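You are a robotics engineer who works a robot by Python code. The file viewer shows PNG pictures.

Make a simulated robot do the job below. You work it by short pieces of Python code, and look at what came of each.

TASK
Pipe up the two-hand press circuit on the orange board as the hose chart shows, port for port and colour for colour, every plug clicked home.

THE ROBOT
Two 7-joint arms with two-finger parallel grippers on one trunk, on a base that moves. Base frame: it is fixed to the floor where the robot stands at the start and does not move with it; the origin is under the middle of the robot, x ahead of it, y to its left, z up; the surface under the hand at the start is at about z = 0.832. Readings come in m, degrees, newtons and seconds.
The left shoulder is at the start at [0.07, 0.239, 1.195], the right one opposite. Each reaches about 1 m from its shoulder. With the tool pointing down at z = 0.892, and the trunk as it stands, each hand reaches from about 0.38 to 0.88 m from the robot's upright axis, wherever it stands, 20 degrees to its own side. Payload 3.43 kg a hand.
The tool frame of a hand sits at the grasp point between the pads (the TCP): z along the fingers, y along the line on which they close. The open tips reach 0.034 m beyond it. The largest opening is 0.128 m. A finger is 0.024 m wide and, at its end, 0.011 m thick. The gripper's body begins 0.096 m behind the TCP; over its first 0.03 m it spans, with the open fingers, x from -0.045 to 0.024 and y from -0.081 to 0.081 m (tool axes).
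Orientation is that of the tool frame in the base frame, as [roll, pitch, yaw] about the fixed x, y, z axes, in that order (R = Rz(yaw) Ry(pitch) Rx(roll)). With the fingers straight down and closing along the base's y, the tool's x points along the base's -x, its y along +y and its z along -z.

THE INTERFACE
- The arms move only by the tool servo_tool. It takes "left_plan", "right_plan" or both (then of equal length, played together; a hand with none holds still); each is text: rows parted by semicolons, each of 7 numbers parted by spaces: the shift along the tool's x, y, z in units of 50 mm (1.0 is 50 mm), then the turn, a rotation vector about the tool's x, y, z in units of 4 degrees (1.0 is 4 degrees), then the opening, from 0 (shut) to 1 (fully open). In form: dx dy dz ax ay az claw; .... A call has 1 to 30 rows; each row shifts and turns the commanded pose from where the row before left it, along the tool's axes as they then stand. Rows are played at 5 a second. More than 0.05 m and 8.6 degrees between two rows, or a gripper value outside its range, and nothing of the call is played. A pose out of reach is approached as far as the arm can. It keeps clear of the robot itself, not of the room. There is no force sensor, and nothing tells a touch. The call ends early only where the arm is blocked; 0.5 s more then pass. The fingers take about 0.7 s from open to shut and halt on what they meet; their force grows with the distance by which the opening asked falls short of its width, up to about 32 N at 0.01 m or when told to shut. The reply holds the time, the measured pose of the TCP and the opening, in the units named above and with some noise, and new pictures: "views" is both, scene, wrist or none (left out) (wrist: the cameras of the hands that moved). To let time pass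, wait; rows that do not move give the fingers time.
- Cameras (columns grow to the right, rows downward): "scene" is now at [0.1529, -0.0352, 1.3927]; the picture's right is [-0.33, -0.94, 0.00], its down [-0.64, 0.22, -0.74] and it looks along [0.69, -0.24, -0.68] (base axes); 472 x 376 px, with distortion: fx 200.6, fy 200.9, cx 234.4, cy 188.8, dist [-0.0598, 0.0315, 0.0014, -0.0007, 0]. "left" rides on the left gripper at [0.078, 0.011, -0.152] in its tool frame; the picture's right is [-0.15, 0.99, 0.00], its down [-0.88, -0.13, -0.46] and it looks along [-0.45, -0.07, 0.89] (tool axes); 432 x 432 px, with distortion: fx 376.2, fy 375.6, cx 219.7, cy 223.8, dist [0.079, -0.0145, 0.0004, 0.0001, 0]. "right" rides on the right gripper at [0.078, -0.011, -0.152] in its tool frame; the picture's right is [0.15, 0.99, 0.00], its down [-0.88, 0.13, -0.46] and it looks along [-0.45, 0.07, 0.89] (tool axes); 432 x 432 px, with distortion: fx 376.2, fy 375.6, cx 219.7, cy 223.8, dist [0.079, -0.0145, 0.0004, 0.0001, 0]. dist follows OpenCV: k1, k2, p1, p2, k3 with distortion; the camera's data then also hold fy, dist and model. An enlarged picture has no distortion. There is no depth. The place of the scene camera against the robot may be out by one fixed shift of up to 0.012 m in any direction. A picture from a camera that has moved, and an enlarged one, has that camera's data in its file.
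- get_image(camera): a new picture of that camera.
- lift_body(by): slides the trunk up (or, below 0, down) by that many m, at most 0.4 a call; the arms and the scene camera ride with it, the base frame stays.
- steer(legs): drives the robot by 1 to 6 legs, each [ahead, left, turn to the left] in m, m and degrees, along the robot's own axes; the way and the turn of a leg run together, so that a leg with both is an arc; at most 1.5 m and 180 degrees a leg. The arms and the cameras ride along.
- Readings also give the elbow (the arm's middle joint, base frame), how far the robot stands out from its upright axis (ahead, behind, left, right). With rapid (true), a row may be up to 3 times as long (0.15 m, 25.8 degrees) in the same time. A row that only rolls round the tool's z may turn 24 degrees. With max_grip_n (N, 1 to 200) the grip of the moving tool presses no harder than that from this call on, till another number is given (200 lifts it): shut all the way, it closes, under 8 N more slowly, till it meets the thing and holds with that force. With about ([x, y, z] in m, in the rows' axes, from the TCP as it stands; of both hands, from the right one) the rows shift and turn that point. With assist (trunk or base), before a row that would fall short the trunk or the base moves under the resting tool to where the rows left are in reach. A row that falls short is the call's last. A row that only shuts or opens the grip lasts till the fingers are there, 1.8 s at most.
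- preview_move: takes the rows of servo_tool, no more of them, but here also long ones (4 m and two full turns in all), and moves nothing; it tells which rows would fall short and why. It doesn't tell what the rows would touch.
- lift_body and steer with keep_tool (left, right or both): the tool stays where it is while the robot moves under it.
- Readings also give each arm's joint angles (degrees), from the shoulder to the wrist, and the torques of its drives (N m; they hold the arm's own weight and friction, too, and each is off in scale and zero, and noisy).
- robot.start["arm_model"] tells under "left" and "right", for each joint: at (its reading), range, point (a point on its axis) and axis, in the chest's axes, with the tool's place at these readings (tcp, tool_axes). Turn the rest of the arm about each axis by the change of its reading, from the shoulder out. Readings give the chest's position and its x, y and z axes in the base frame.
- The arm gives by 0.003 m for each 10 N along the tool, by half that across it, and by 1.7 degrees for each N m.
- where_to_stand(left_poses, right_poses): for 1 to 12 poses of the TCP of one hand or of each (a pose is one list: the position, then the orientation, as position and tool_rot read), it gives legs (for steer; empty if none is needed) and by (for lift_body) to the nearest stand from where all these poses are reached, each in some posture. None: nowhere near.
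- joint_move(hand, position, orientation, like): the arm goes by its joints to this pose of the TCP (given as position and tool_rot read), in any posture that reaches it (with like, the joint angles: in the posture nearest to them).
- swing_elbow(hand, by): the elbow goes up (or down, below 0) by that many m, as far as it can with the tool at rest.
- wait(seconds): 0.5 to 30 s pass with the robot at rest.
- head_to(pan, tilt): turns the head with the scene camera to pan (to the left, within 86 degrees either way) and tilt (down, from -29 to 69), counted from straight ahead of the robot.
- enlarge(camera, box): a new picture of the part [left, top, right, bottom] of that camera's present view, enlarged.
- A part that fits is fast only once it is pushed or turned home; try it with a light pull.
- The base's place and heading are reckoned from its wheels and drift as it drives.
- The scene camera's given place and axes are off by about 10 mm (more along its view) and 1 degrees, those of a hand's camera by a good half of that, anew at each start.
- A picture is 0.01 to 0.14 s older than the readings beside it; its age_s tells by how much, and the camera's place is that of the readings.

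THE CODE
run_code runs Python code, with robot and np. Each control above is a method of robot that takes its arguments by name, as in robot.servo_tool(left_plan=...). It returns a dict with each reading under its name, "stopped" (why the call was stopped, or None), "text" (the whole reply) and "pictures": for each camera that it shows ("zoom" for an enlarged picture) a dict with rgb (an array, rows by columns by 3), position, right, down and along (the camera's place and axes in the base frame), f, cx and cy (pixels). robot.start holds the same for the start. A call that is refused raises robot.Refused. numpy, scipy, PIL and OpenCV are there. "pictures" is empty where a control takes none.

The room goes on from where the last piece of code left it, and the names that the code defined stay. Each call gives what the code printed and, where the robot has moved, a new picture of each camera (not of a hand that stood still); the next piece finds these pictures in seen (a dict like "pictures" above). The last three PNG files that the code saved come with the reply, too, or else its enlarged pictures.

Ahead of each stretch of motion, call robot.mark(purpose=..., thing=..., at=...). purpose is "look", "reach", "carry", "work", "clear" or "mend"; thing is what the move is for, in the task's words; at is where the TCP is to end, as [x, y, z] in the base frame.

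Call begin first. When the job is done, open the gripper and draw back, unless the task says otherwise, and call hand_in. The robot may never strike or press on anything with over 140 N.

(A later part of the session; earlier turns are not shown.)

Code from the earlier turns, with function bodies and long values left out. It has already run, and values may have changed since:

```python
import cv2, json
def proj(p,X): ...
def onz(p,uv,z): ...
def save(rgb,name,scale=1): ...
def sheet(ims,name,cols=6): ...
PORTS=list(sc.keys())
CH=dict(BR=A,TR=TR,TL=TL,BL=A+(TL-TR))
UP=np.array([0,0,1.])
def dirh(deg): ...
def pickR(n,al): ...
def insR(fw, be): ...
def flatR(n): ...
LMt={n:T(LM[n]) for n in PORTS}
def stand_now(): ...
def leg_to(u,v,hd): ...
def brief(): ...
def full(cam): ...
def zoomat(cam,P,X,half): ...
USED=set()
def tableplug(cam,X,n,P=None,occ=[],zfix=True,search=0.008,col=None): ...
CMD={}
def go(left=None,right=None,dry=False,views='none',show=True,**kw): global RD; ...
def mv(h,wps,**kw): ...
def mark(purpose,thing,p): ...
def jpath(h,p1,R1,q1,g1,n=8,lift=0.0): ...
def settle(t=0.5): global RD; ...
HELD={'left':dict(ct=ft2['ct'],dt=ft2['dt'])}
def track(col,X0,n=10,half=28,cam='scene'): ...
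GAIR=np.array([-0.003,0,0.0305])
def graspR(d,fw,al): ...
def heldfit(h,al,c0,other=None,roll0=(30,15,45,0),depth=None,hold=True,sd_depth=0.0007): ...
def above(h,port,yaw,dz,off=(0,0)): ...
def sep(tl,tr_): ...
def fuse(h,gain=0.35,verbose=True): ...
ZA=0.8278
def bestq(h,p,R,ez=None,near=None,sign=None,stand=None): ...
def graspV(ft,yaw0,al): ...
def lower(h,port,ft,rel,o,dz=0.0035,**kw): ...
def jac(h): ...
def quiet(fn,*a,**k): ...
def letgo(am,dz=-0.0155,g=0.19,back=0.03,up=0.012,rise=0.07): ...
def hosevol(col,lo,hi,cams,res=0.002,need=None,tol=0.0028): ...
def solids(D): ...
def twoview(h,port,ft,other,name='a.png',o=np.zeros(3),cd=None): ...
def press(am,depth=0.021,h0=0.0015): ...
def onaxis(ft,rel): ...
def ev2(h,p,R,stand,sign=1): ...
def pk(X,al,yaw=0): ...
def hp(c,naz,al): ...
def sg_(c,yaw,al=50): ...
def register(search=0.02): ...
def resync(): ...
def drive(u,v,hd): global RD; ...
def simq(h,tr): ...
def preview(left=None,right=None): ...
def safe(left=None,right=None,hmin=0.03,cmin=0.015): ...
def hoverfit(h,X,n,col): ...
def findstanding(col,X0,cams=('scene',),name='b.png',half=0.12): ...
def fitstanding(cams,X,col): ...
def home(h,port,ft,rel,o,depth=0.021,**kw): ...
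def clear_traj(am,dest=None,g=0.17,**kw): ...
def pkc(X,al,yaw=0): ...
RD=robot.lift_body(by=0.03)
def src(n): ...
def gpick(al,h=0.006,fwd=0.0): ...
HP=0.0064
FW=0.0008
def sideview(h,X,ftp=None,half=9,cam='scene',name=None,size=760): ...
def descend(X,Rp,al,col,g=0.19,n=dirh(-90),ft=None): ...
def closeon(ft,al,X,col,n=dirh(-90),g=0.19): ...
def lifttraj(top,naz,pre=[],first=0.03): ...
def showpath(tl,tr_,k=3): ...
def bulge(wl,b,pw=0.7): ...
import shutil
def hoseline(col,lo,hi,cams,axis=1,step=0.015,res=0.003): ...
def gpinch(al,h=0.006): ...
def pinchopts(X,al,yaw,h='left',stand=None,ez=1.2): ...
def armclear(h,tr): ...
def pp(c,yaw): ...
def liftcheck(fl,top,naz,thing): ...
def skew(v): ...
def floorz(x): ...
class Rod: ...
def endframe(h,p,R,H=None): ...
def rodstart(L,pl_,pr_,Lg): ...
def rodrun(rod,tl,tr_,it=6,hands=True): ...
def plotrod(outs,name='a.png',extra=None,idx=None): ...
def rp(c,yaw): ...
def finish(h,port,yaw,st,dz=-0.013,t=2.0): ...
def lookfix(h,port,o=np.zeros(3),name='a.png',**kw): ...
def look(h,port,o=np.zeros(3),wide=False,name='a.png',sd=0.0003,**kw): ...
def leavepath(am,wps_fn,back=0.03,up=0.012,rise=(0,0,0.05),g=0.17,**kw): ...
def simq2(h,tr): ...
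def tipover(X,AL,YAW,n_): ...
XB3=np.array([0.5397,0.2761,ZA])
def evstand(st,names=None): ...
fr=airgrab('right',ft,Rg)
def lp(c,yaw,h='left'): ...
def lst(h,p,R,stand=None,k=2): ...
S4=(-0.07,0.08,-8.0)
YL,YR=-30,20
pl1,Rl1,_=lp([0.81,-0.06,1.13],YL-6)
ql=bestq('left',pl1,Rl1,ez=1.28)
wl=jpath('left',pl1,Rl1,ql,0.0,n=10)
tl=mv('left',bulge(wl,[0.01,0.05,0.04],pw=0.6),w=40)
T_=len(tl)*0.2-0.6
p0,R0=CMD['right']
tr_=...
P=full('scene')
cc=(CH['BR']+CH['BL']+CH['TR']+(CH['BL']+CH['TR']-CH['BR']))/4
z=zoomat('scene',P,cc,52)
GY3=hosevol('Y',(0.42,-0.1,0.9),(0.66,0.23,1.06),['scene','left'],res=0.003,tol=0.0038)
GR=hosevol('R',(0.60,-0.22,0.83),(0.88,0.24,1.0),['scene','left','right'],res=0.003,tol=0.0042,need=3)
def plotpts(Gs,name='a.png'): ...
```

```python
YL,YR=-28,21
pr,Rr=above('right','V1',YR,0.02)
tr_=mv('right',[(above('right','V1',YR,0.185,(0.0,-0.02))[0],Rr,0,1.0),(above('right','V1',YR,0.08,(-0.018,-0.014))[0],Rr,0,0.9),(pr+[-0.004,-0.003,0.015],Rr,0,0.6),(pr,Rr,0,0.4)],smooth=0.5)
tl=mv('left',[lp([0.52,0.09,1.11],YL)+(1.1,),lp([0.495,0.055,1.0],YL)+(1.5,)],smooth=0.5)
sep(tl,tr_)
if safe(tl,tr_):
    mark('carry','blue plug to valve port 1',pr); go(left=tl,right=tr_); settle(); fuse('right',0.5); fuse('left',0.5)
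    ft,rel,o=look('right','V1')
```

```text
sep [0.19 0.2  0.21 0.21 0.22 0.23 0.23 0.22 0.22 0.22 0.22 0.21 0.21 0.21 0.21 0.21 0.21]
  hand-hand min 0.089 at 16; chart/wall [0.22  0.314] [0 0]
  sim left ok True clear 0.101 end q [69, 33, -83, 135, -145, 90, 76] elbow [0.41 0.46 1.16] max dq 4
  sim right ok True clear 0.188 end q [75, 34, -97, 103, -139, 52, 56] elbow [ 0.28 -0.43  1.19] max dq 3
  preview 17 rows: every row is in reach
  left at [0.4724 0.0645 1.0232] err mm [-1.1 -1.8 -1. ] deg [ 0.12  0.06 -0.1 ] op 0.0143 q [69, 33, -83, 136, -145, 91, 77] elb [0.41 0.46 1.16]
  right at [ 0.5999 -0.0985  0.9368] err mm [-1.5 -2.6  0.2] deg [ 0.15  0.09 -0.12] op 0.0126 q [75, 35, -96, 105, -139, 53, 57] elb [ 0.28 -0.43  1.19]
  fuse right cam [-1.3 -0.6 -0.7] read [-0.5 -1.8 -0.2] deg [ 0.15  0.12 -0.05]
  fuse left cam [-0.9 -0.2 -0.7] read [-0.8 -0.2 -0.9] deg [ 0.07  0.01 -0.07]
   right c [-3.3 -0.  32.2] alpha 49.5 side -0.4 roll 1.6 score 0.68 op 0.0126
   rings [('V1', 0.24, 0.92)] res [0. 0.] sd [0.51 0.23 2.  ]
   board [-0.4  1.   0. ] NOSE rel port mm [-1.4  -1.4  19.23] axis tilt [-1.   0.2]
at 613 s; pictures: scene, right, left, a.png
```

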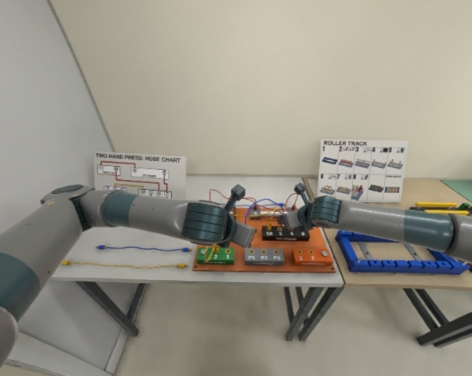

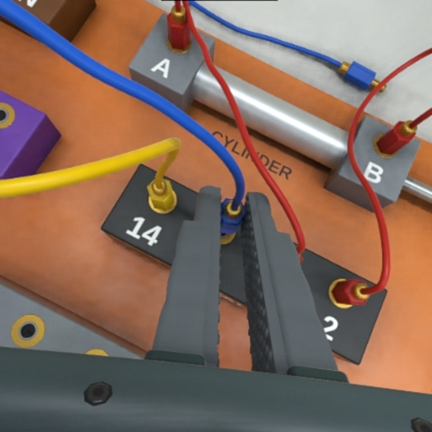

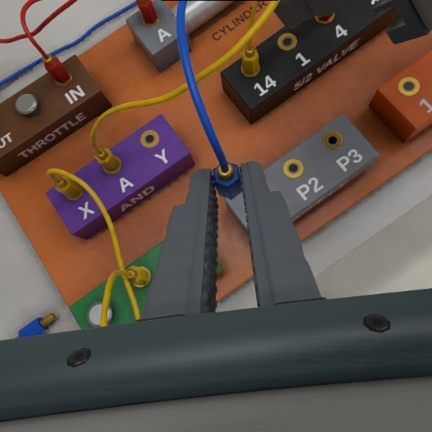

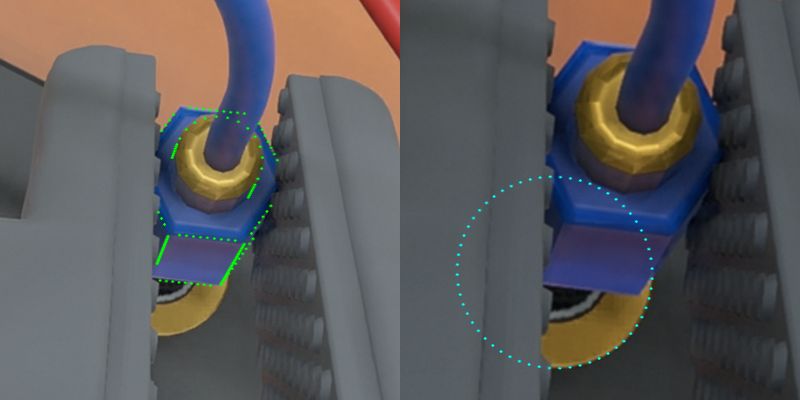

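```python
ft,rel,o=lower('right','V1',ft,rel,o)
```

```text
right c [-3.4 -0.1 32.2] alpha 49.2 side -0.5 roll 1.7 score 0.69 op 0.0126
   rings [('V1', 0.33, 0.97)] res [0. 0.] sd [0.55 0.21 2.  ]
   board [-1.2  0.8 -0. ] NOSE rel port mm [0.03 0.37 3.73] axis tilt [-0.4 -0.2]
at 616 s; pictures: scene, right, a.png
```

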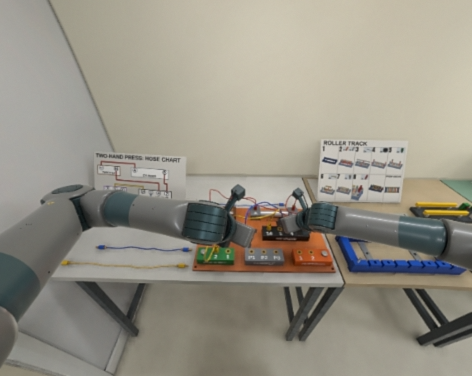

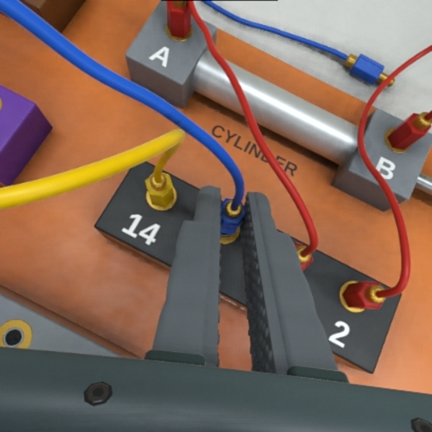

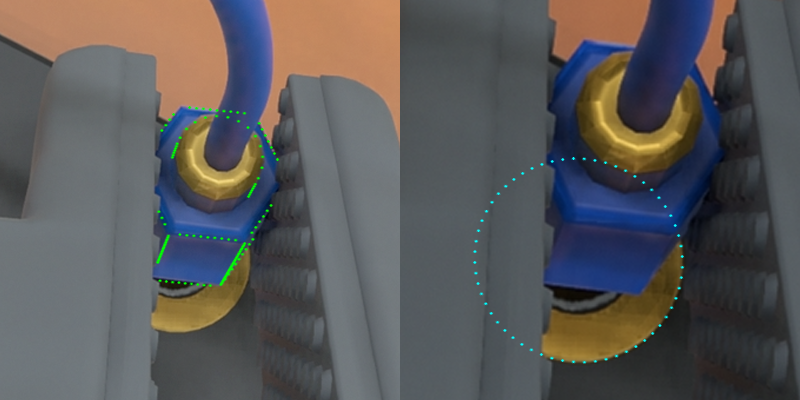

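```python
am,o,ok=home('right','V1',ft,rel,o)
shutil.copy('a.png','b.png')
ft=quiet(heldfit,'right',HELD['right']['al'],HELD['right']['ct'],depth='keep',roll0=(HELD['right']['roll'],),sd_depth=0.0003)
try: r_=twoview('right','V1',ft,'left',o=o)
except Exception as e: print(e)
```

```text
right c [-3.2 -0.  32.3] alpha 48.8 side -0.3 roll 0.9 score 0.72 op 0.0126
   rings [('V1', 0.22, 0.94)] res [ 0. -0.] sd [0.61 0.24 2.  ]
   board [-1.6  0.1 -0. ] NOSE rel port mm [  0.67   0.23 -14.67] axis tilt [-0.2 -0.4]
   depth if on the port axis -12.3 mm (view 17 deg)
   right c [-3.2 -0.  32.3] alpha 48.9 side -0.3 roll 0.9 score 0.72 op 0.0126
   rings [('V1', 0.22, 0.93)] res [0. 0.] sd [0.6  0.24 2.  ]
   board [ 0.9 -0.2 -0. ] NOSE rel port mm [  0.37   0.22 -13.73] axis tilt [-0.6 -0.4]
   depth if on the port axis -12.2 mm (view 16 deg)
   rose mm [0.1 0.9]
PRESSED
   rings [('Y', 1.0, 0.91), ('P2', 0.95, 0.99), ('P3', 1.0, 0.96), ('R1', 1.0, 0.99)] res [ 2.  -0.2  0.2  0.1 -0.2 -0.8 -1.6  1.2] sd [0.11 0.1  0.3 ]
   offsets [ 0.9 -0.2 -0. ] [ 0.2 -0.5 -0.5]
   two views: NOSE rel mm [  0.01   0.27 -11.99] tilt [-0.3 -0.3] score 0.60 shift along ray -1.8
at 621 s; pictures: scene, right, b.png, a.png
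```

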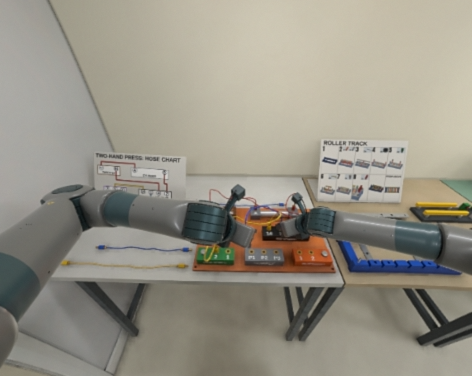

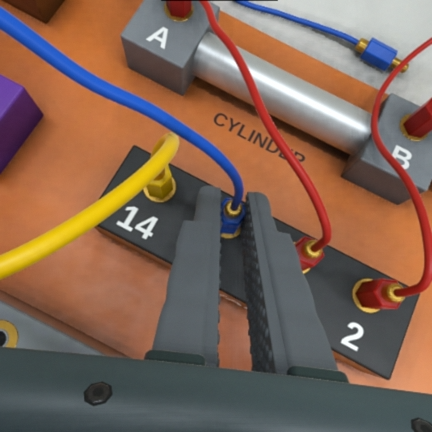

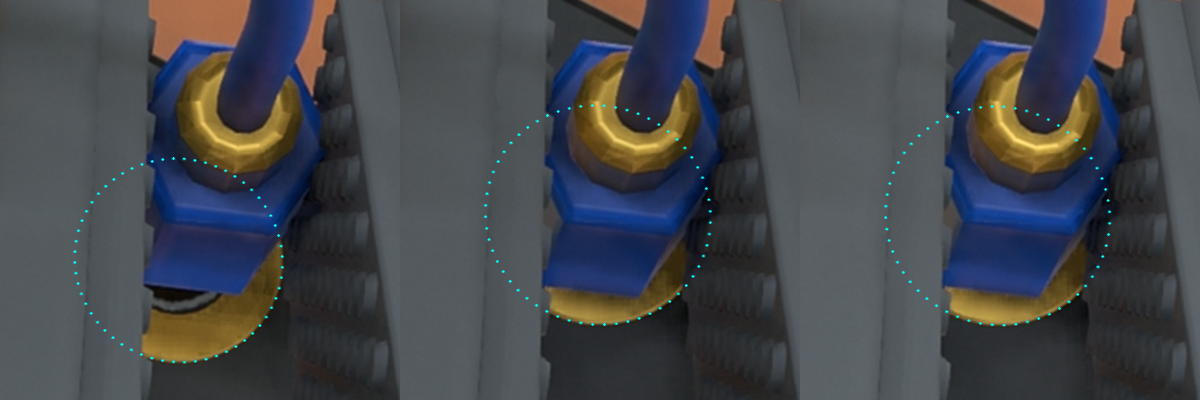

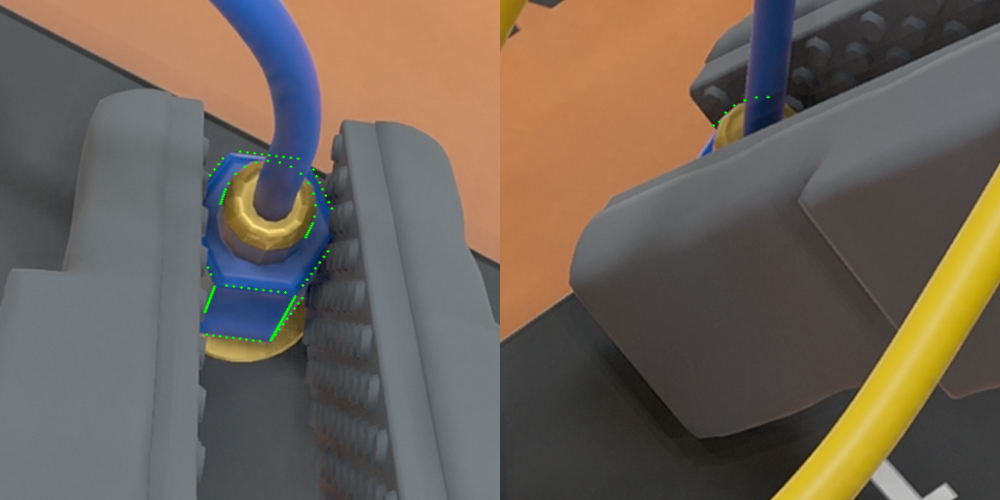

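```python
am.rose=(0.0001,0.0)
Rw=insR(dirh(55),38); pw=np.array([0.53,-0.16,1.0])
tr_=clear_traj(am,[(np.array([0.54,-0.135,0.96]),insR(dirh(32),39),0.18),(pw,Rw,0.22)],back=0.035,g=0.16)
YL=-24; pl,Rl=above('left','P2',YL,0.02)
tl=[CMD['left']+(0.0,)]*7+mv('left',[(pl+[-0.008,0.008,0.035],Rl,0,1.1),(pl,Rl,0,0.6)],smooth=0.4)
if safe(tl,tr_):
    mark('clear','blue plug in valve port 1',pw); go(left=tl,right=tr_); USED.add('V1'); settle(); fuse('right',0.5); fuse('left',0.5)
    ft,rel,o=look('left','P2')
```

```text
hand-hand min 0.087 at 0; chart/wall [0.317 0.379] [0 0]
  sim left ok True clear 0.157 end q [62, 22, -89, 120, -157, 88, 80] elbow [0.41 0.39 1.1 ] max dq 2
  sim right ok True clear 0.151 end q [91, 49, -109, 107, -90, 34, -8] elbow [ 0.22 -0.51  1.29] max dq 16
  preview 18 rows: every row is in reach
  left at [ 0.4889 -0.0073  0.934 ] err mm [ 0.  -0.4  0. ] deg [-0.12  0.12 -0.13] op 0.0143 q [62, 22, -88, 121, -157, 88, 80] elb [0.41 0.39 1.1 ]
  right at [ 0.5287 -0.1591  0.999 ] err mm [-1.3  0.9 -1. ] deg [ 0.35 -0.09 -0.  ] op 0.0282 q [90, 49, -107, 109, -92, 36, -6] elb [ 0.22 -0.51  1.28]
  fuse right cam [-0.3 -0.4 -1.1] read [ 1.5 -0.  -1.1] deg [ 0.38 -0.17  0.01]
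  fuse left cam [ 0.  -0.4  0.1] read [ 0.1 -1.7 -0.2] deg [-0.11  0.12 -0.13]
   left c [ 3.2 -0.  34.3] alpha 50.3 side 0.2 roll 30.9 score 0.61 op 0.0143
   rings [('Y', 1.0, 0.93), ('P2', 0.65, 0.73), ('P3', 0.82, 0.99), ('R1', 1.0, 0.99)] res [ 0.2  0.4 -0.5 -0.9 -0.3 -0.8  0.4  0.6] sd [0.1  0.08 0.16]
   board [ 0.6  0.5 -0.7] NOSE rel port mm [-0.48 -1.26 20.82] axis tilt [ 0.  -0.3]
at 626 s; pictures: scene, right, left, a.png
```

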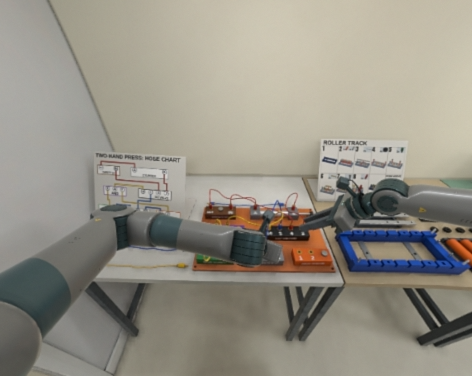

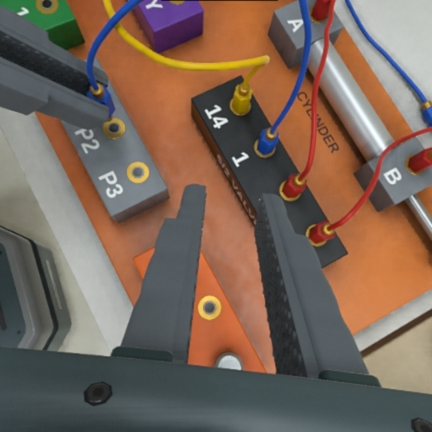

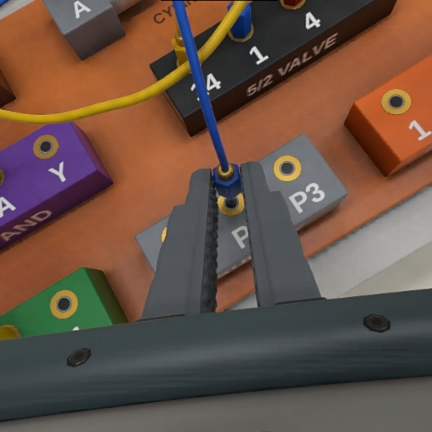

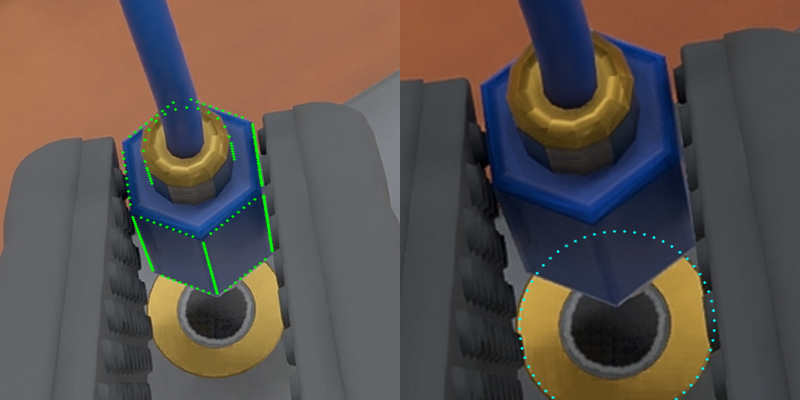

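```python
ft,rel,o=lower('left','P2',ft,rel,o,name='b.png')
r_=twoview('left','P2',ft,'right',o=o)
```

```text
left c [ 3.1 -0.  34.3] alpha 49.7 side 0.3 roll 30.7 score 0.64 op 0.0143
   rings [('Y', 1.0, 0.95), ('P2', 0.44, 0.73), ('P3', 1.0, 0.99), ('R1', 1.0, 0.99)] res [ 0.5  0.4 -0.8 -1.2 -0.4 -1.3  0.3  1.6] sd [0.11 0.09 0.2 ]
   board [-0.5 -0.1 -1.6] NOSE rel port mm [-0.86  0.8   2.99] axis tilt [-0.6  0.3]
   rings [('P3', 1.0, 0.96), ('R2', 1.0, 0.99)] res [ 0.5  0.  -0.5 -0. ] sd [0.09 0.1  0.35]
   offsets [-0.5 -0.1 -1.6] [-0.3 -0.2 -0. ]
   two views: NOSE rel mm [-1.04  0.78  2.99] tilt [-1.   0.3] score 0.57 shift along ray -0.0
at 628 s; pictures: scene, left, b.png, a.png
```

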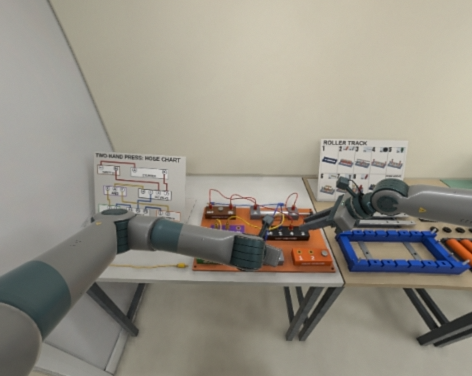

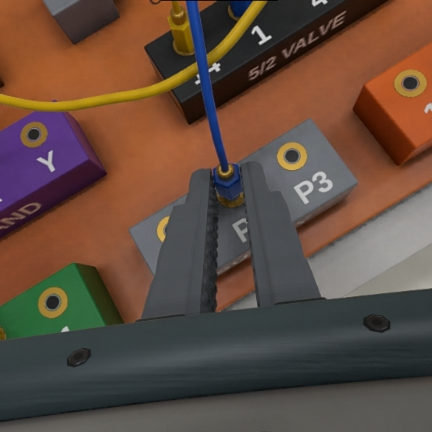

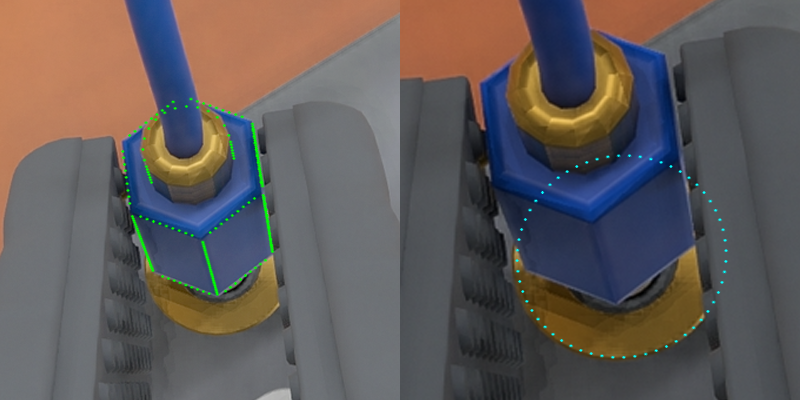

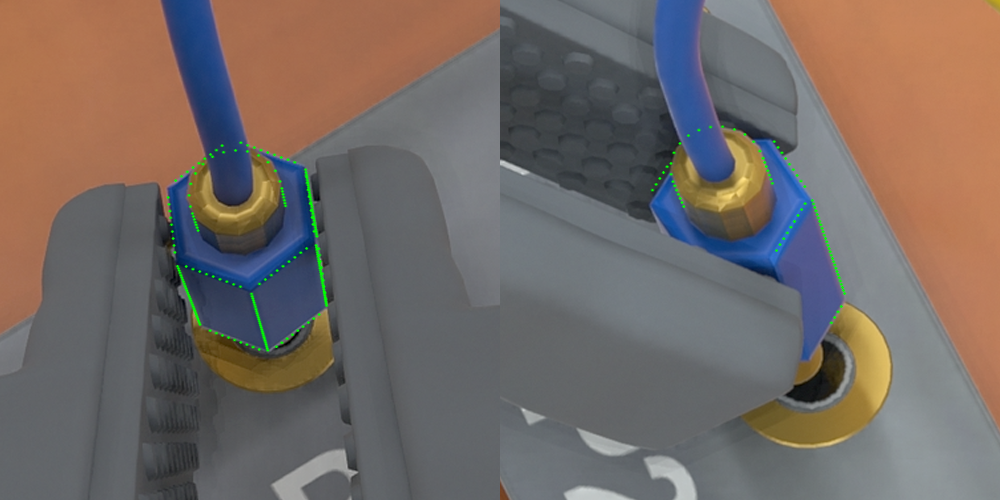

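```python
am,o,ok=home('left','P2',ft,np.array([-0.00085,0.00065,0.003]),o)
shutil.copy('a.png','b.png')
ft=quiet(lookfix,'left','P2',o,name=None)[0]
r_=twoview('left','P2',ft,'right',o=o)
```

```text
free/fixed score 0.70 0.53, free alpha 47.5
   left c [ 3.  -0.1 34.2] alpha 47.5 side 0.2 roll 30.1 score 0.70 op 0.0143
   rings [('Y', 1.0, 0.94), ('P1', 0.29, 0.99), ('P2', 0.34, 0.86), ('P3', 1.0, 0.99), ('R1', 1.0, 0.74)] res [ 0.9  0.2  0.1 -0.3 -0.6 -0.5 -0.2 -0.6 -0.2  1.3] sd [0.09 0.07 0.17]
   board [ 0.2 -0.1 -2.5] NOSE rel port mm [  0.09   0.15 -13.08] axis tilt [-1.9  1. ]
   depth if on the port axis -12.4 mm (view 20 deg)
   left c [ 2.9 -0.1 34.1] alpha 48.0 side 0.2 roll 30.4 score 0.69 op 0.0143
   rings [('Y', 1.0, 0.94), ('P1', 0.28, 1.0), ('P2', 0.36, 0.84), ('P3', 1.0, 0.99), ('R1', 1.0, 0.74)] res [ 1.1  0.2 -0.1 -0.6 -0.6 -0.8 -0.3 -0.6 -0.2  1.9] sd [0.1  0.08 0.2 ]
   board [ 0.2 -0.5 -2.9] NOSE rel port mm [  0.09   0.17 -12.88] axis tilt [-2.2  1. ]
   depth if on the port axis -12.0 mm (view 19 deg)
   rose mm [0.3 0.2]
PRESSED
   rings [('P1', 1.0, 0.47), ('P3', 1.0, 0.96), ('R2', 1.0, 0.99)] res [-0.8 -0.3  0.1  0.7  0.6 -0.3] sd [0.07 0.1  0.23]
   offsets [ 0.2 -0.5 -2.9] [-0.8  0.8 -1.2]
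   two views: NOSE rel mm [ -0.18   0.3  -13.03] tilt [-3.1  1.4] score 0.69 shift along ray 0.2
at 633 s; pictures: scene, left, b.png, a.png
```

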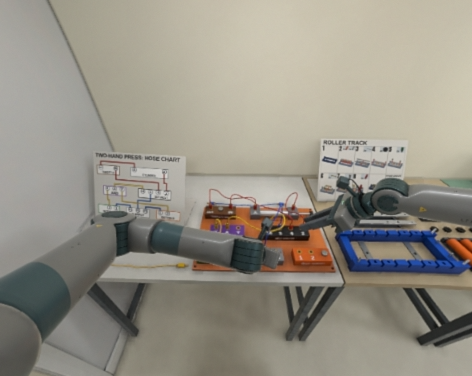

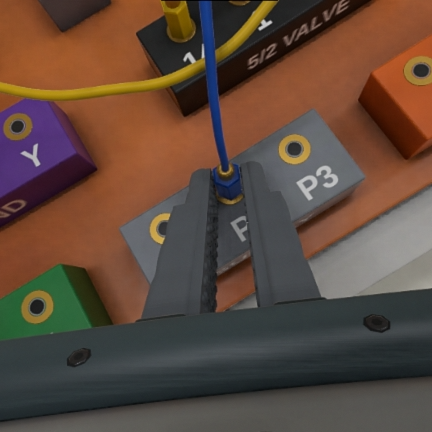

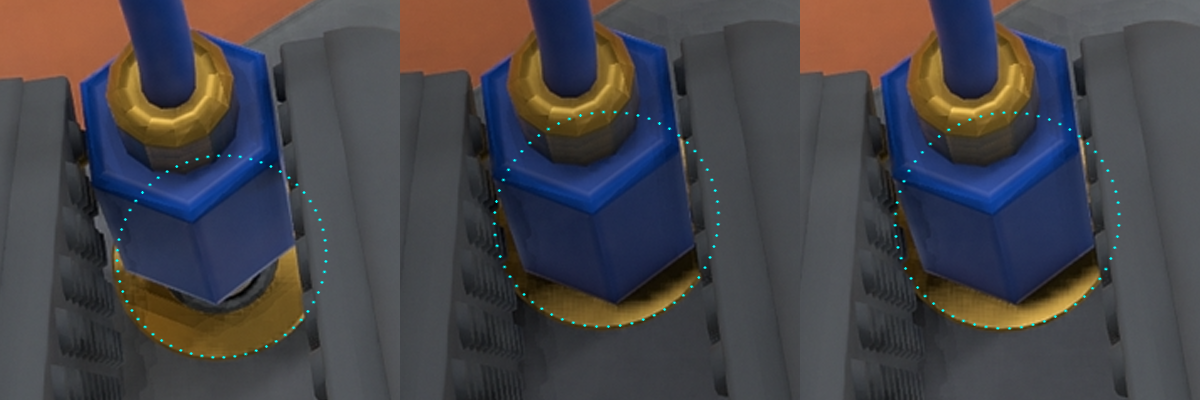

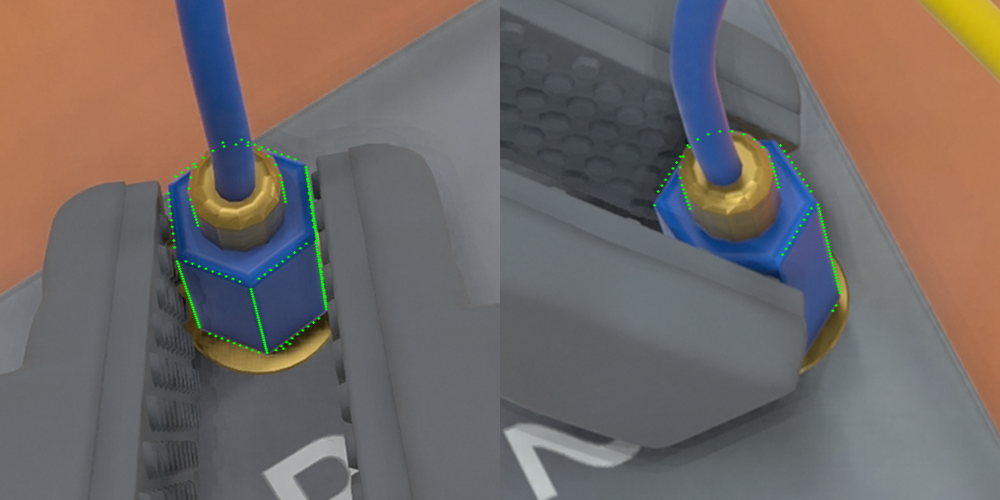

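```python
X=XB3.copy(); n_=dirh(-90); AL=50; YAW=0
Rp=pickR(dirh(-90+YAW),AL); pg=X-Rp@gpick(AL,HP,FW); ph=pg-n_*0.008+UP*0.033
ql=bestq('left',ph,Rp,ez=1.2); print(ql.round())
tl=leavepath(am,lambda:jpath('left',ph+[-0.005,0.005,0.06],Rp,ql,0.22,lift=0.07)+[(ph,Rp,0.22,0.6)],rise=(0,0,0.06),smooth=0.5,w=42,v=0.18)
print(len(tl),np.array([t[0]+t[1][:,2]*0.03 for t in tl[::3]]).round(2).tolist())
if safe(left=tl):
    mark('reach','second blue hose plug',pg); go(left=tl); USED.add('P2'); settle(); fuse('left',0.5)
    f2=tableplug('scene',X,n_,col='B'); print('scene',f2['c'],f2['score'],np.degrees(np.arctan2(f2['R'][1,2],f2['R'][0,2])))
    if f2['score']>0.55 and np.linalg.norm(f2['c']-X)<0.01: X=f2['c']
    ft=hoverfit('left',X,n_,'B'); save(ft['im'],'b.png'); sideview('left',X,dict(c=X,R=flatR(n_)),name='a.png',size=500)
```

```text
[  69.   63. -101.   89.  -39.   43.   88.]
30 [[0.51, -0.01, 0.88], [0.51, -0.01, 0.88], [0.48, -0.0, 0.9], [0.48, 0.04, 0.96], [0.48, 0.1, 0.99], [0.49, 0.15, 1.0], [0.5, 0.19, 0.99], [0.51, 0.24, 0.97], [0.53, 0.28, 0.93], [0.54, 0.29, 0.88]]
  hand-hand min 0.129 at 0; chart/wall [0.098 0.463] [29  0]
  sim left ok True clear 0.040 end q [33, 57, -45, 89, -69, 63, 105] elbow [0.24 0.63 1.09] max dq 11
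  preview 30 rows: every row is in reach
  left at [0.54   0.3095 0.8861] err mm [0.3 1.7 0.7] deg [ 0.01  0.07 -0.08] op 0.0281 q [33, 58, -46, 90, -68, 62, 105] elb [0.23 0.63 1.1 ]
  fuse left cam [0.3 1.7 0.7] read [-0.   1.5  0.7] deg [-0.    0.07 -0.08]
scene [0.5393 0.2762 0.8278] 0.7032507631400094 -89.32600565297277
  plug [0.5387 0.2769 0.8264] vs known [-0.6  0.6 -1.4] n az -89.6 in tool c [25.1 -1.1 62.5] alpha 50.5 side 0.4 roll 31.5 score 0.61
at 640 s; pictures: scene, left, b.png, a.png
```

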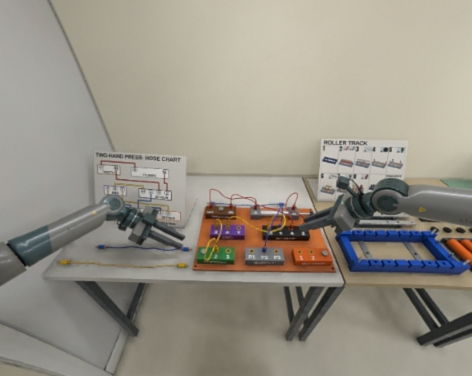

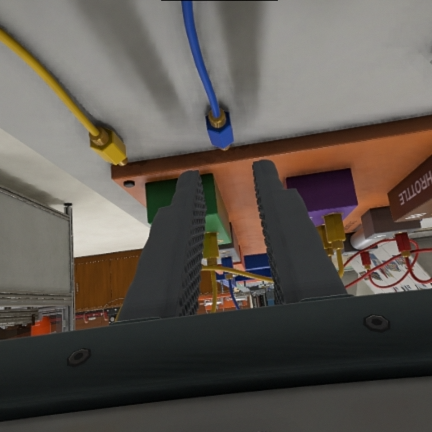

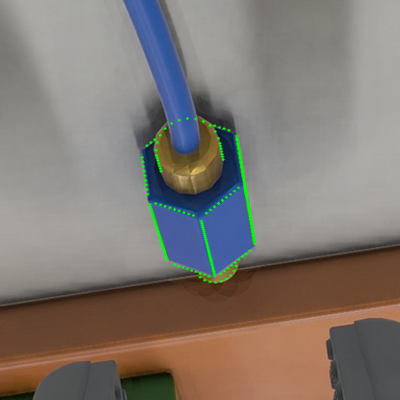

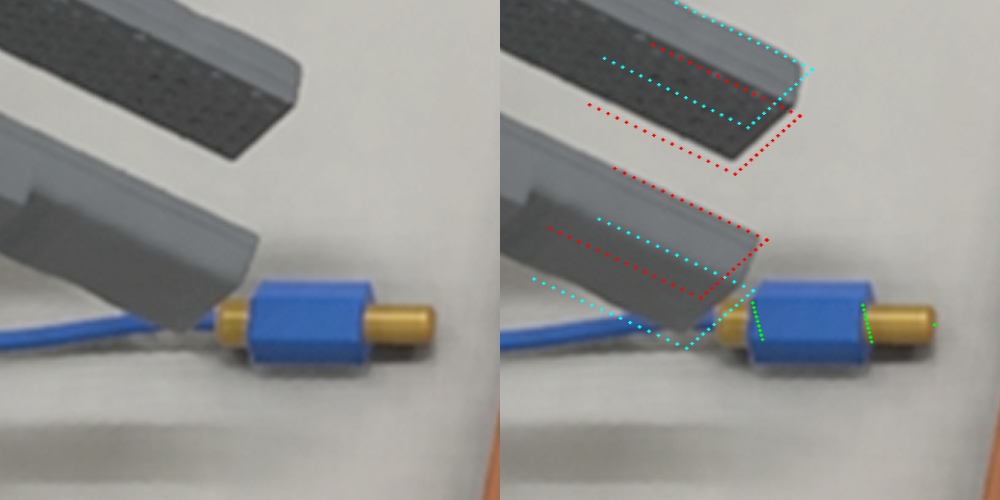

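```python
def sidegaps(cam,ports,name='c.png',half=0.022,size=330):
    P=full(cam); ims=[]; H,Wd=P['rgb'].shape[:2]
    for k in ports:
        X=LMt[k]+UP*0.008; dep=(X-P['position'])@P['along']; uv=proj(P,X)
        if dep<0.05 or not (5<uv[0]<Wd-5 and 5<uv[1]<H-5): continue
        z=zoomat(cam,P,X,max(30 if cam!='scene' else 26,P['f']*half/dep)); u=proj(z,X); up=proj(z,X+UP*0.005)-u; a=np.arctan2(up[0],-up[1]); s=size/2/(z['f']*half/((X-z['position'])@z['along']))
        M=cv2.getRotationMatrix2D((float(u[0]),float(u[1])),np.degrees(a),s); M[:,2]+=[size/2-u[0],size/2-u[1]]
        im=cv2.warpAffine(z['rgb'],M,(size,size),flags=cv2.INTER_CUBIC); im=(255*(im/255.)**0.65).astype(np.uint8); v=X-z['position']
        cv2.putText(im,'%s el%.0f d%.2f'%(k,np.degrees(np.arcsin(-v[2]/np.linalg.norm(v))),np.linalg.norm(v)),(4,18),0,0.6,(255,255,255),2); ims.append(im)
    if ims: sheet(ims,name,4)
ft=descend(X,Rp,AL,'B',g=0.19,n=n_,ft=ft)
sidegaps('left',['L2','X','A','OUT','IN','CA','CB','V2','P2','V14'])
```

```text
fuse left cam [ 0.1 -0.5  0.2] read [ 0.1 -0.2 -1.6] deg [ 0.    0.15 -0.16]
  plug [0.5386 0.2767 0.8265] vs known [-0.7  0.5 -1.3] n az -89.5 in tool c [ 3.8 -0.1 34.2] alpha 50.3 side 0.6 roll 31.0 score 0.65
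  wanted [ 3.6  0.  34. ]
at 642 s; pictures: scene, left, b.png, a.png, c.png
```

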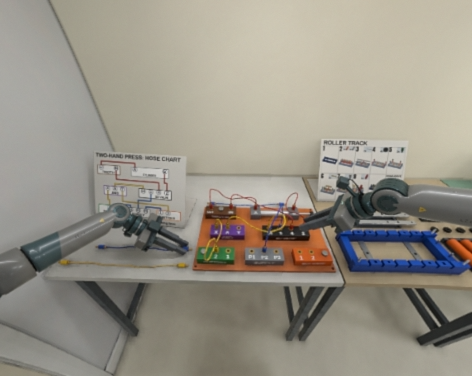

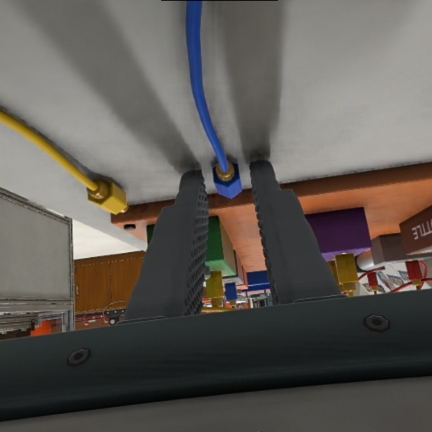

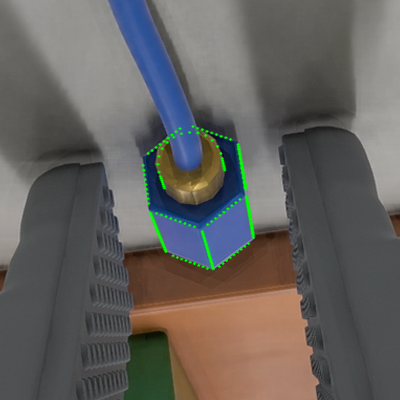

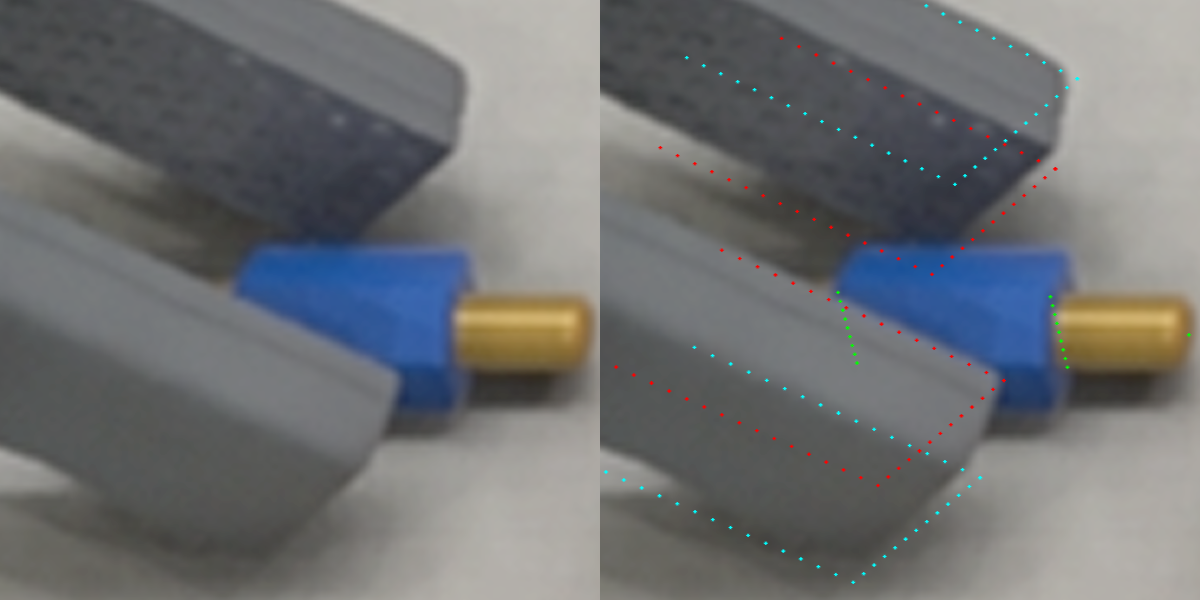

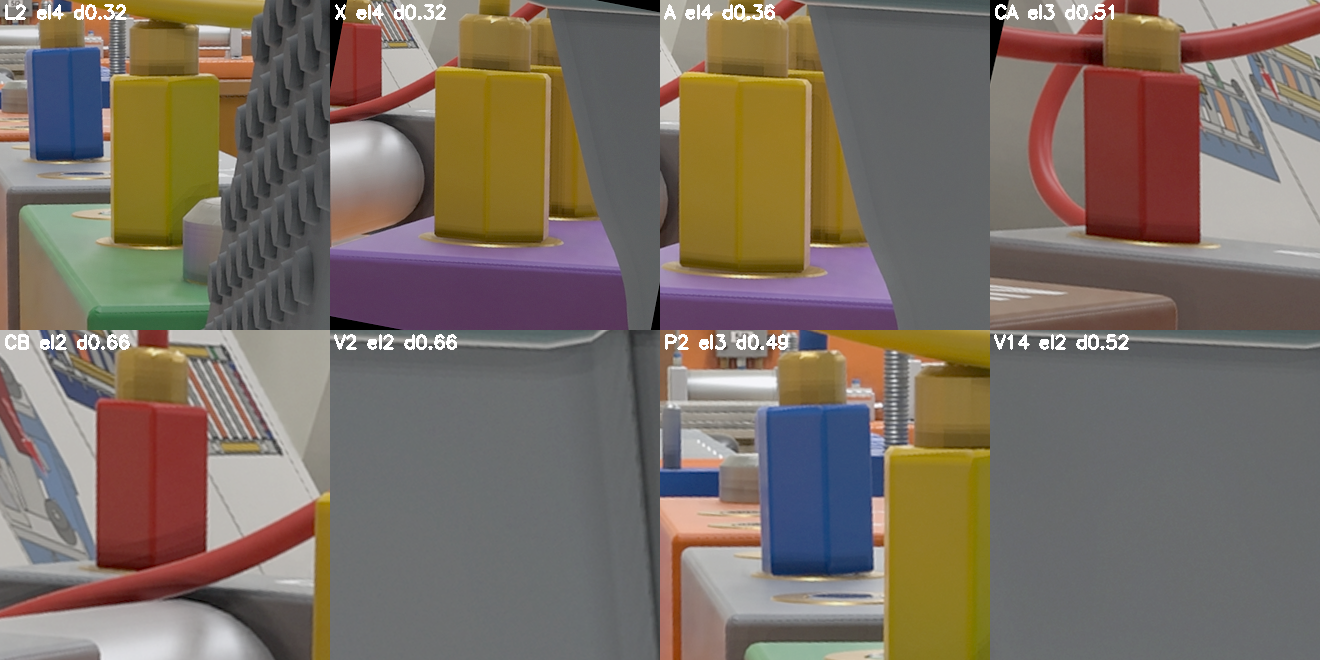

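```python
P=full('scene'); f3=tableplug('scene',onz(P,np.array([101,246.]),ZA),dirh(90),P=P,col='B'); print(f3['c'],f3['score'],np.linalg.norm(f3['c']-X))
fl=closeon(ft,AL,X,'B',n=n_)
top=[0.565,0.315,1.130]; okk=False
if 0.0138<RD['left_opening']<0.0147: okk=liftcheck(fl,top,-90,'blue hose (supply P3 to right button 1)'); print(okk)
if okk:
    tl=lifttraj(top,-90,first=0)
    if safe(left=tl,cmin=0.012):
        go(left=tl); settle(1.0); print(RD['left_opening'])
        X=findstanding('B',np.array([0.555,0.40,0.845]),half=0.1)
```

```text
[0.5387 0.6101 0.8278] 0.743691655212174 0.3339088219843101
  shift [-0.1 -0.1 -0.2]
left c [ 3.8  0.  34.1] alpha 50.7 side 0.8 roll 29.8 score 0.62 nose [-11.3   0.3  52.6] op 0.0146
left c [ 4.  -0.1 34.2] alpha 50.6 side 0.5 roll 30.5 score 0.60 nose [-11.2   0.1  52.7] op 0.0146
True
  hand-hand min 0.408 at 2; chart/wall [0.099 0.463] [0 0]
  sim left ok True clear 0.027 end q [57, 64, -41, 94, -61, 81, 124] elbow [0.27 0.66 1.2 ] max dq 2
  preview 24 rows: every row is in reach
  left at [0.5649 0.3385 1.1556] err mm [-0.1 -0.5  1.1] deg [0.25 0.24 0.41] op 0.0146 q [57, 65, -41, 95, -60, 80, 125] elb [0.27 0.66 1.2 ]
0.0146
  blobs [[0.569, 0.397, 0.845]]
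at 651 s; pictures: scene, left, a.png, b.png
```

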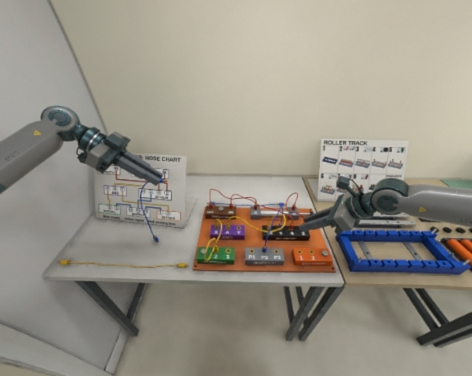

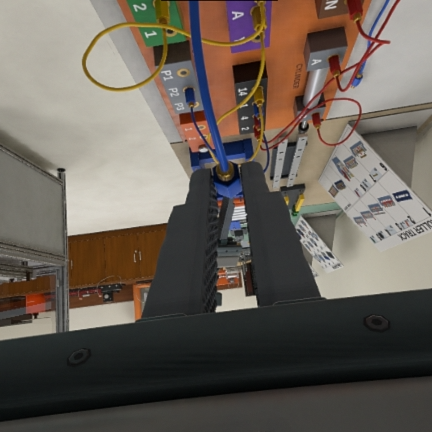

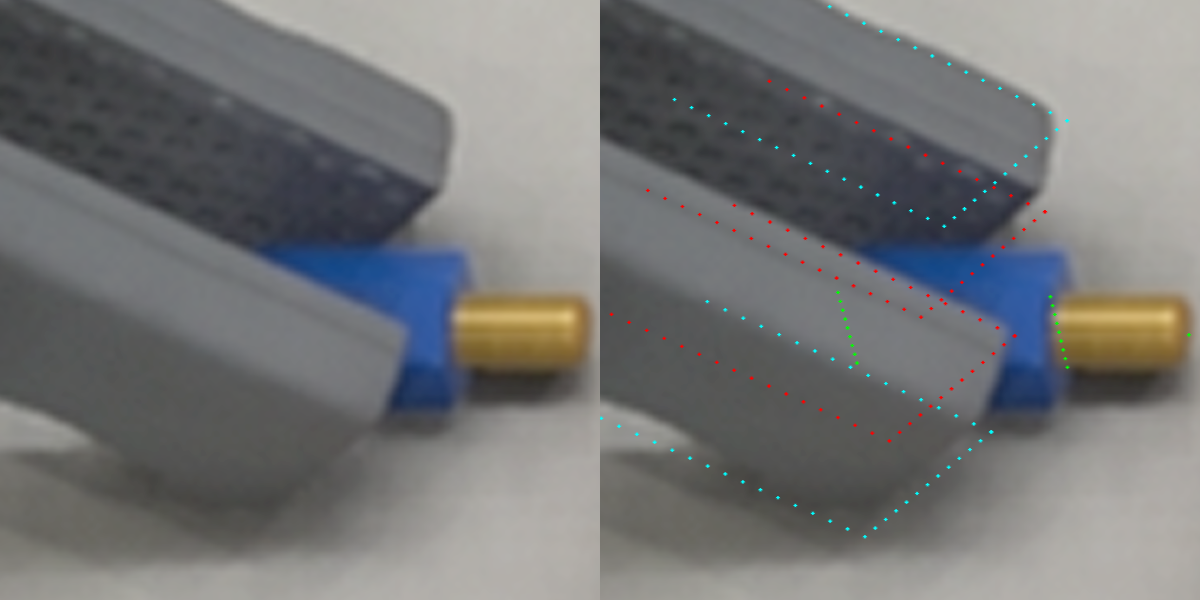

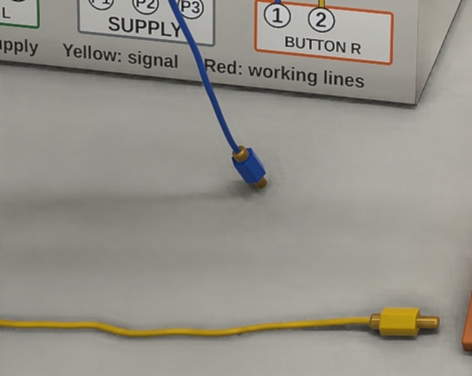

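```python
mid,amp,z=track('B',X,n=2)
fs=fitstanding(['scene'],mid,'B'); save(fs['ims'][0],'a.png')
GY=hosevol('Y',(0.36,0.1,0.86),(0.64,0.24,1.05),['scene','left'],res=0.003,tol=0.0038); GB=hosevol('B',(0.48,-0.12,0.9),(0.68,0.04,1.08),['scene','left'],res=0.003,tol=0.0042)
plotpts([(GY,(200,160,0)),(GB,(0,0,220))],'b.png'); print(GY.min(0),GY.max(0),GB.min(0),GB.max(0))
for y0 in (20,50,80):
    Rg=graspV(fs,y0,50); pg=fs['c']-Rg@GAIR; print(ev2('right',pg,Rg,stand_now()))
```

```text
t 651.8 mid [0.5685 0.3973 0.845 ] amp mm [0.1 0.  0. ]
  standing [0.5724 0.4    0.8449] d [ 0.098 -0.105 -0.99 ] tilt 8.3 scores [np.float64(0.76), np.float64(0.44), np.float64(0.76), np.float64(0.76), np.float64(0.75)]
[0.426 0.1   0.86 ] [0.624 0.187 0.983] [ 0.501 -0.084  0.9  ] [0.615 0.039 1.059]
  grasp yaw 6.0 tool z [ 0.71 -0.01 -0.7 ]
(-99, None)
  grasp yaw 65.5 tool z [ 0.34  0.5  -0.79]
(np.float64(1.485334357896079), array([  61.8725,  -21.5147,  -88.6538,   52.8916, -127.3945,   47.12  ,    2.839 ]))
  grasp yaw 65.5 tool z [ 0.34  0.5  -0.79]
(np.float64(1.485334357896079), array([  61.8725,  -21.5147,  -88.6538,   52.8916, -127.3945,   47.12  ,    2.839 ]))
at 652 s; pictures: scene, a.png, b.png
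```

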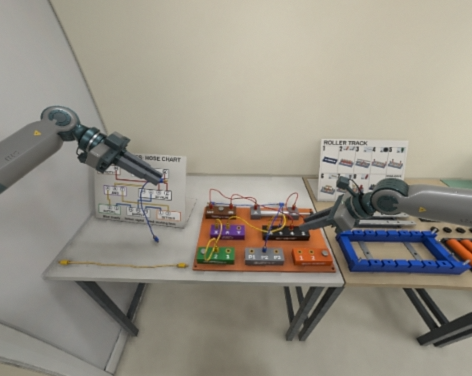

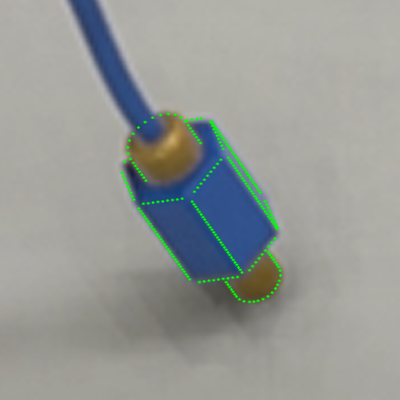

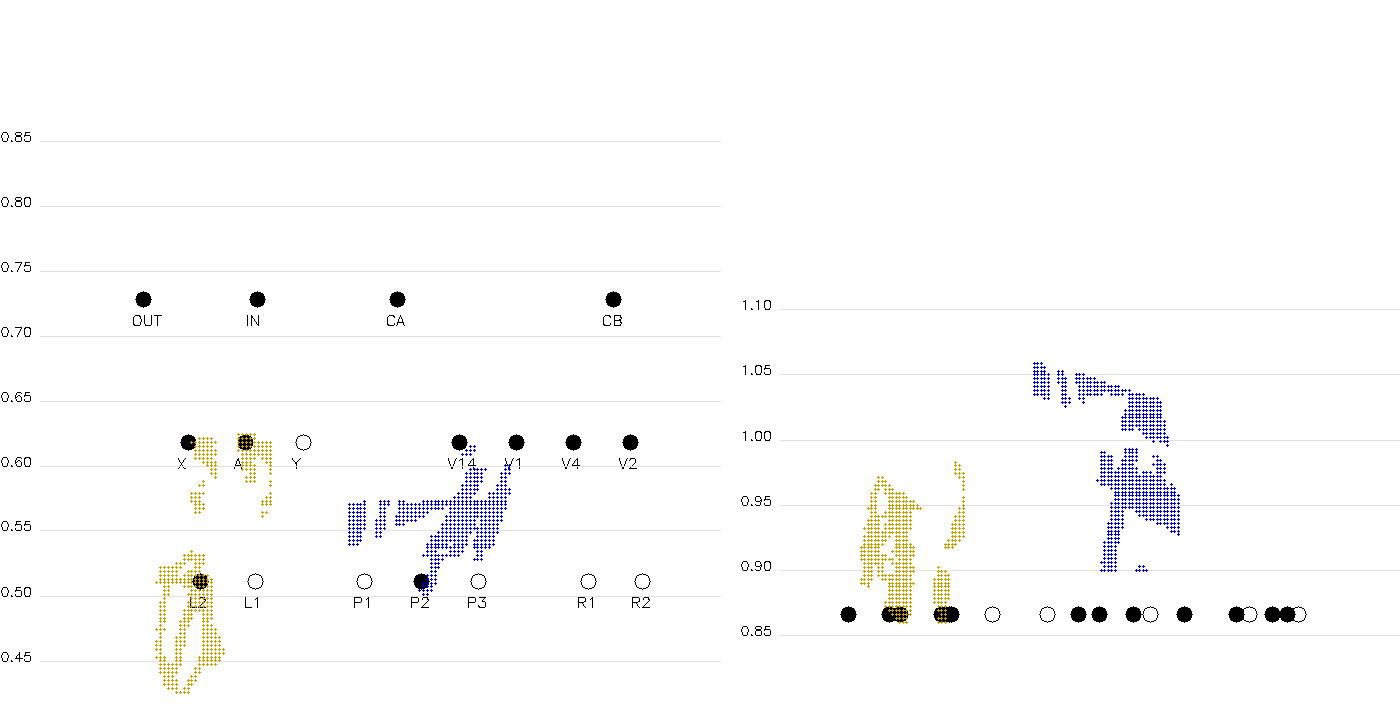

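```python
Rg=graspV(fs,65,50); pg=fs['c']-Rg@GAIR; ph=pg-Rg[:,2]*0.022
s=lst('right',pg,Rg,k=1)
Rg2=graspR(fs['R'][:,2],dirh(78),50); print('yaw78'); s=lst('right',fs['c']-Rg2@GAIR,Rg2,k=2)
p0,R0=CMD['right']
tr_=mv('right',[(np.array([0.47,-0.08,1.07]),insR(dirh(56),38),0.22),(np.array([0.46,0.10,1.07]),insR(dirh(60),38),0.22),(ph-Rg[:,2]*0.09+UP*0.03,Rg,0.22),(ph,Rg,0.2,0.8)],v=0.2)
safe(right=tr_+[(pg,Rg,0.2)]); save(fs['ims'][0],'a.png')
```

```text
grasp yaw 65.5 tool z [ 0.34  0.5  -0.79]
     [72, -23, -108, 53, -113, 36, 12] [ 0.35 -0.02  1.17]
     [70, -22, -104, 53, -116, 39, 10] [ 0.34 -0.03  1.15]
     [68, -22, -100, 53, -119, 41, 9] [ 0.34 -0.03  1.14]
     [66, -22, -96, 53, -122, 43, 7] [ 0.34 -0.03  1.13]
     [64, -22, -92, 53, -124, 45, 5] [ 0.33 -0.03  1.12]
     [62, -22, -89, 53, -127, 47, 3] [ 0.33 -0.03  1.11]
     [60, -22, -85, 53, -130, 49, 1] [ 0.32 -0.03  1.1 ]
     [58, -22, -81, 53, -133, 51, -1] [ 0.31 -0.02  1.09]
     [56, -22, -77, 53, -136, 53, -4] [ 0.31 -0.02  1.08]
     [54, -23, -73, 53, -139, 54, -6] [ 0.3  -0.02  1.07]
yaw78
     [65, -23, -91, 45, -107, 45, -21] [ 0.33 -0.02  1.13]
  hand-hand min 0.013 at 16; chart/wall [0.21  0.076] [ 0 21]
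  sim right ok True clear 0.128 end q [71, -22, -105, 53, -114, 38, 11] elbow [ 0.35 -0.02  1.16] max dq 8
  preview 22 rows: every row is in reach
  NOT MOVED
at 652 s; pictures: scene, a.png
```

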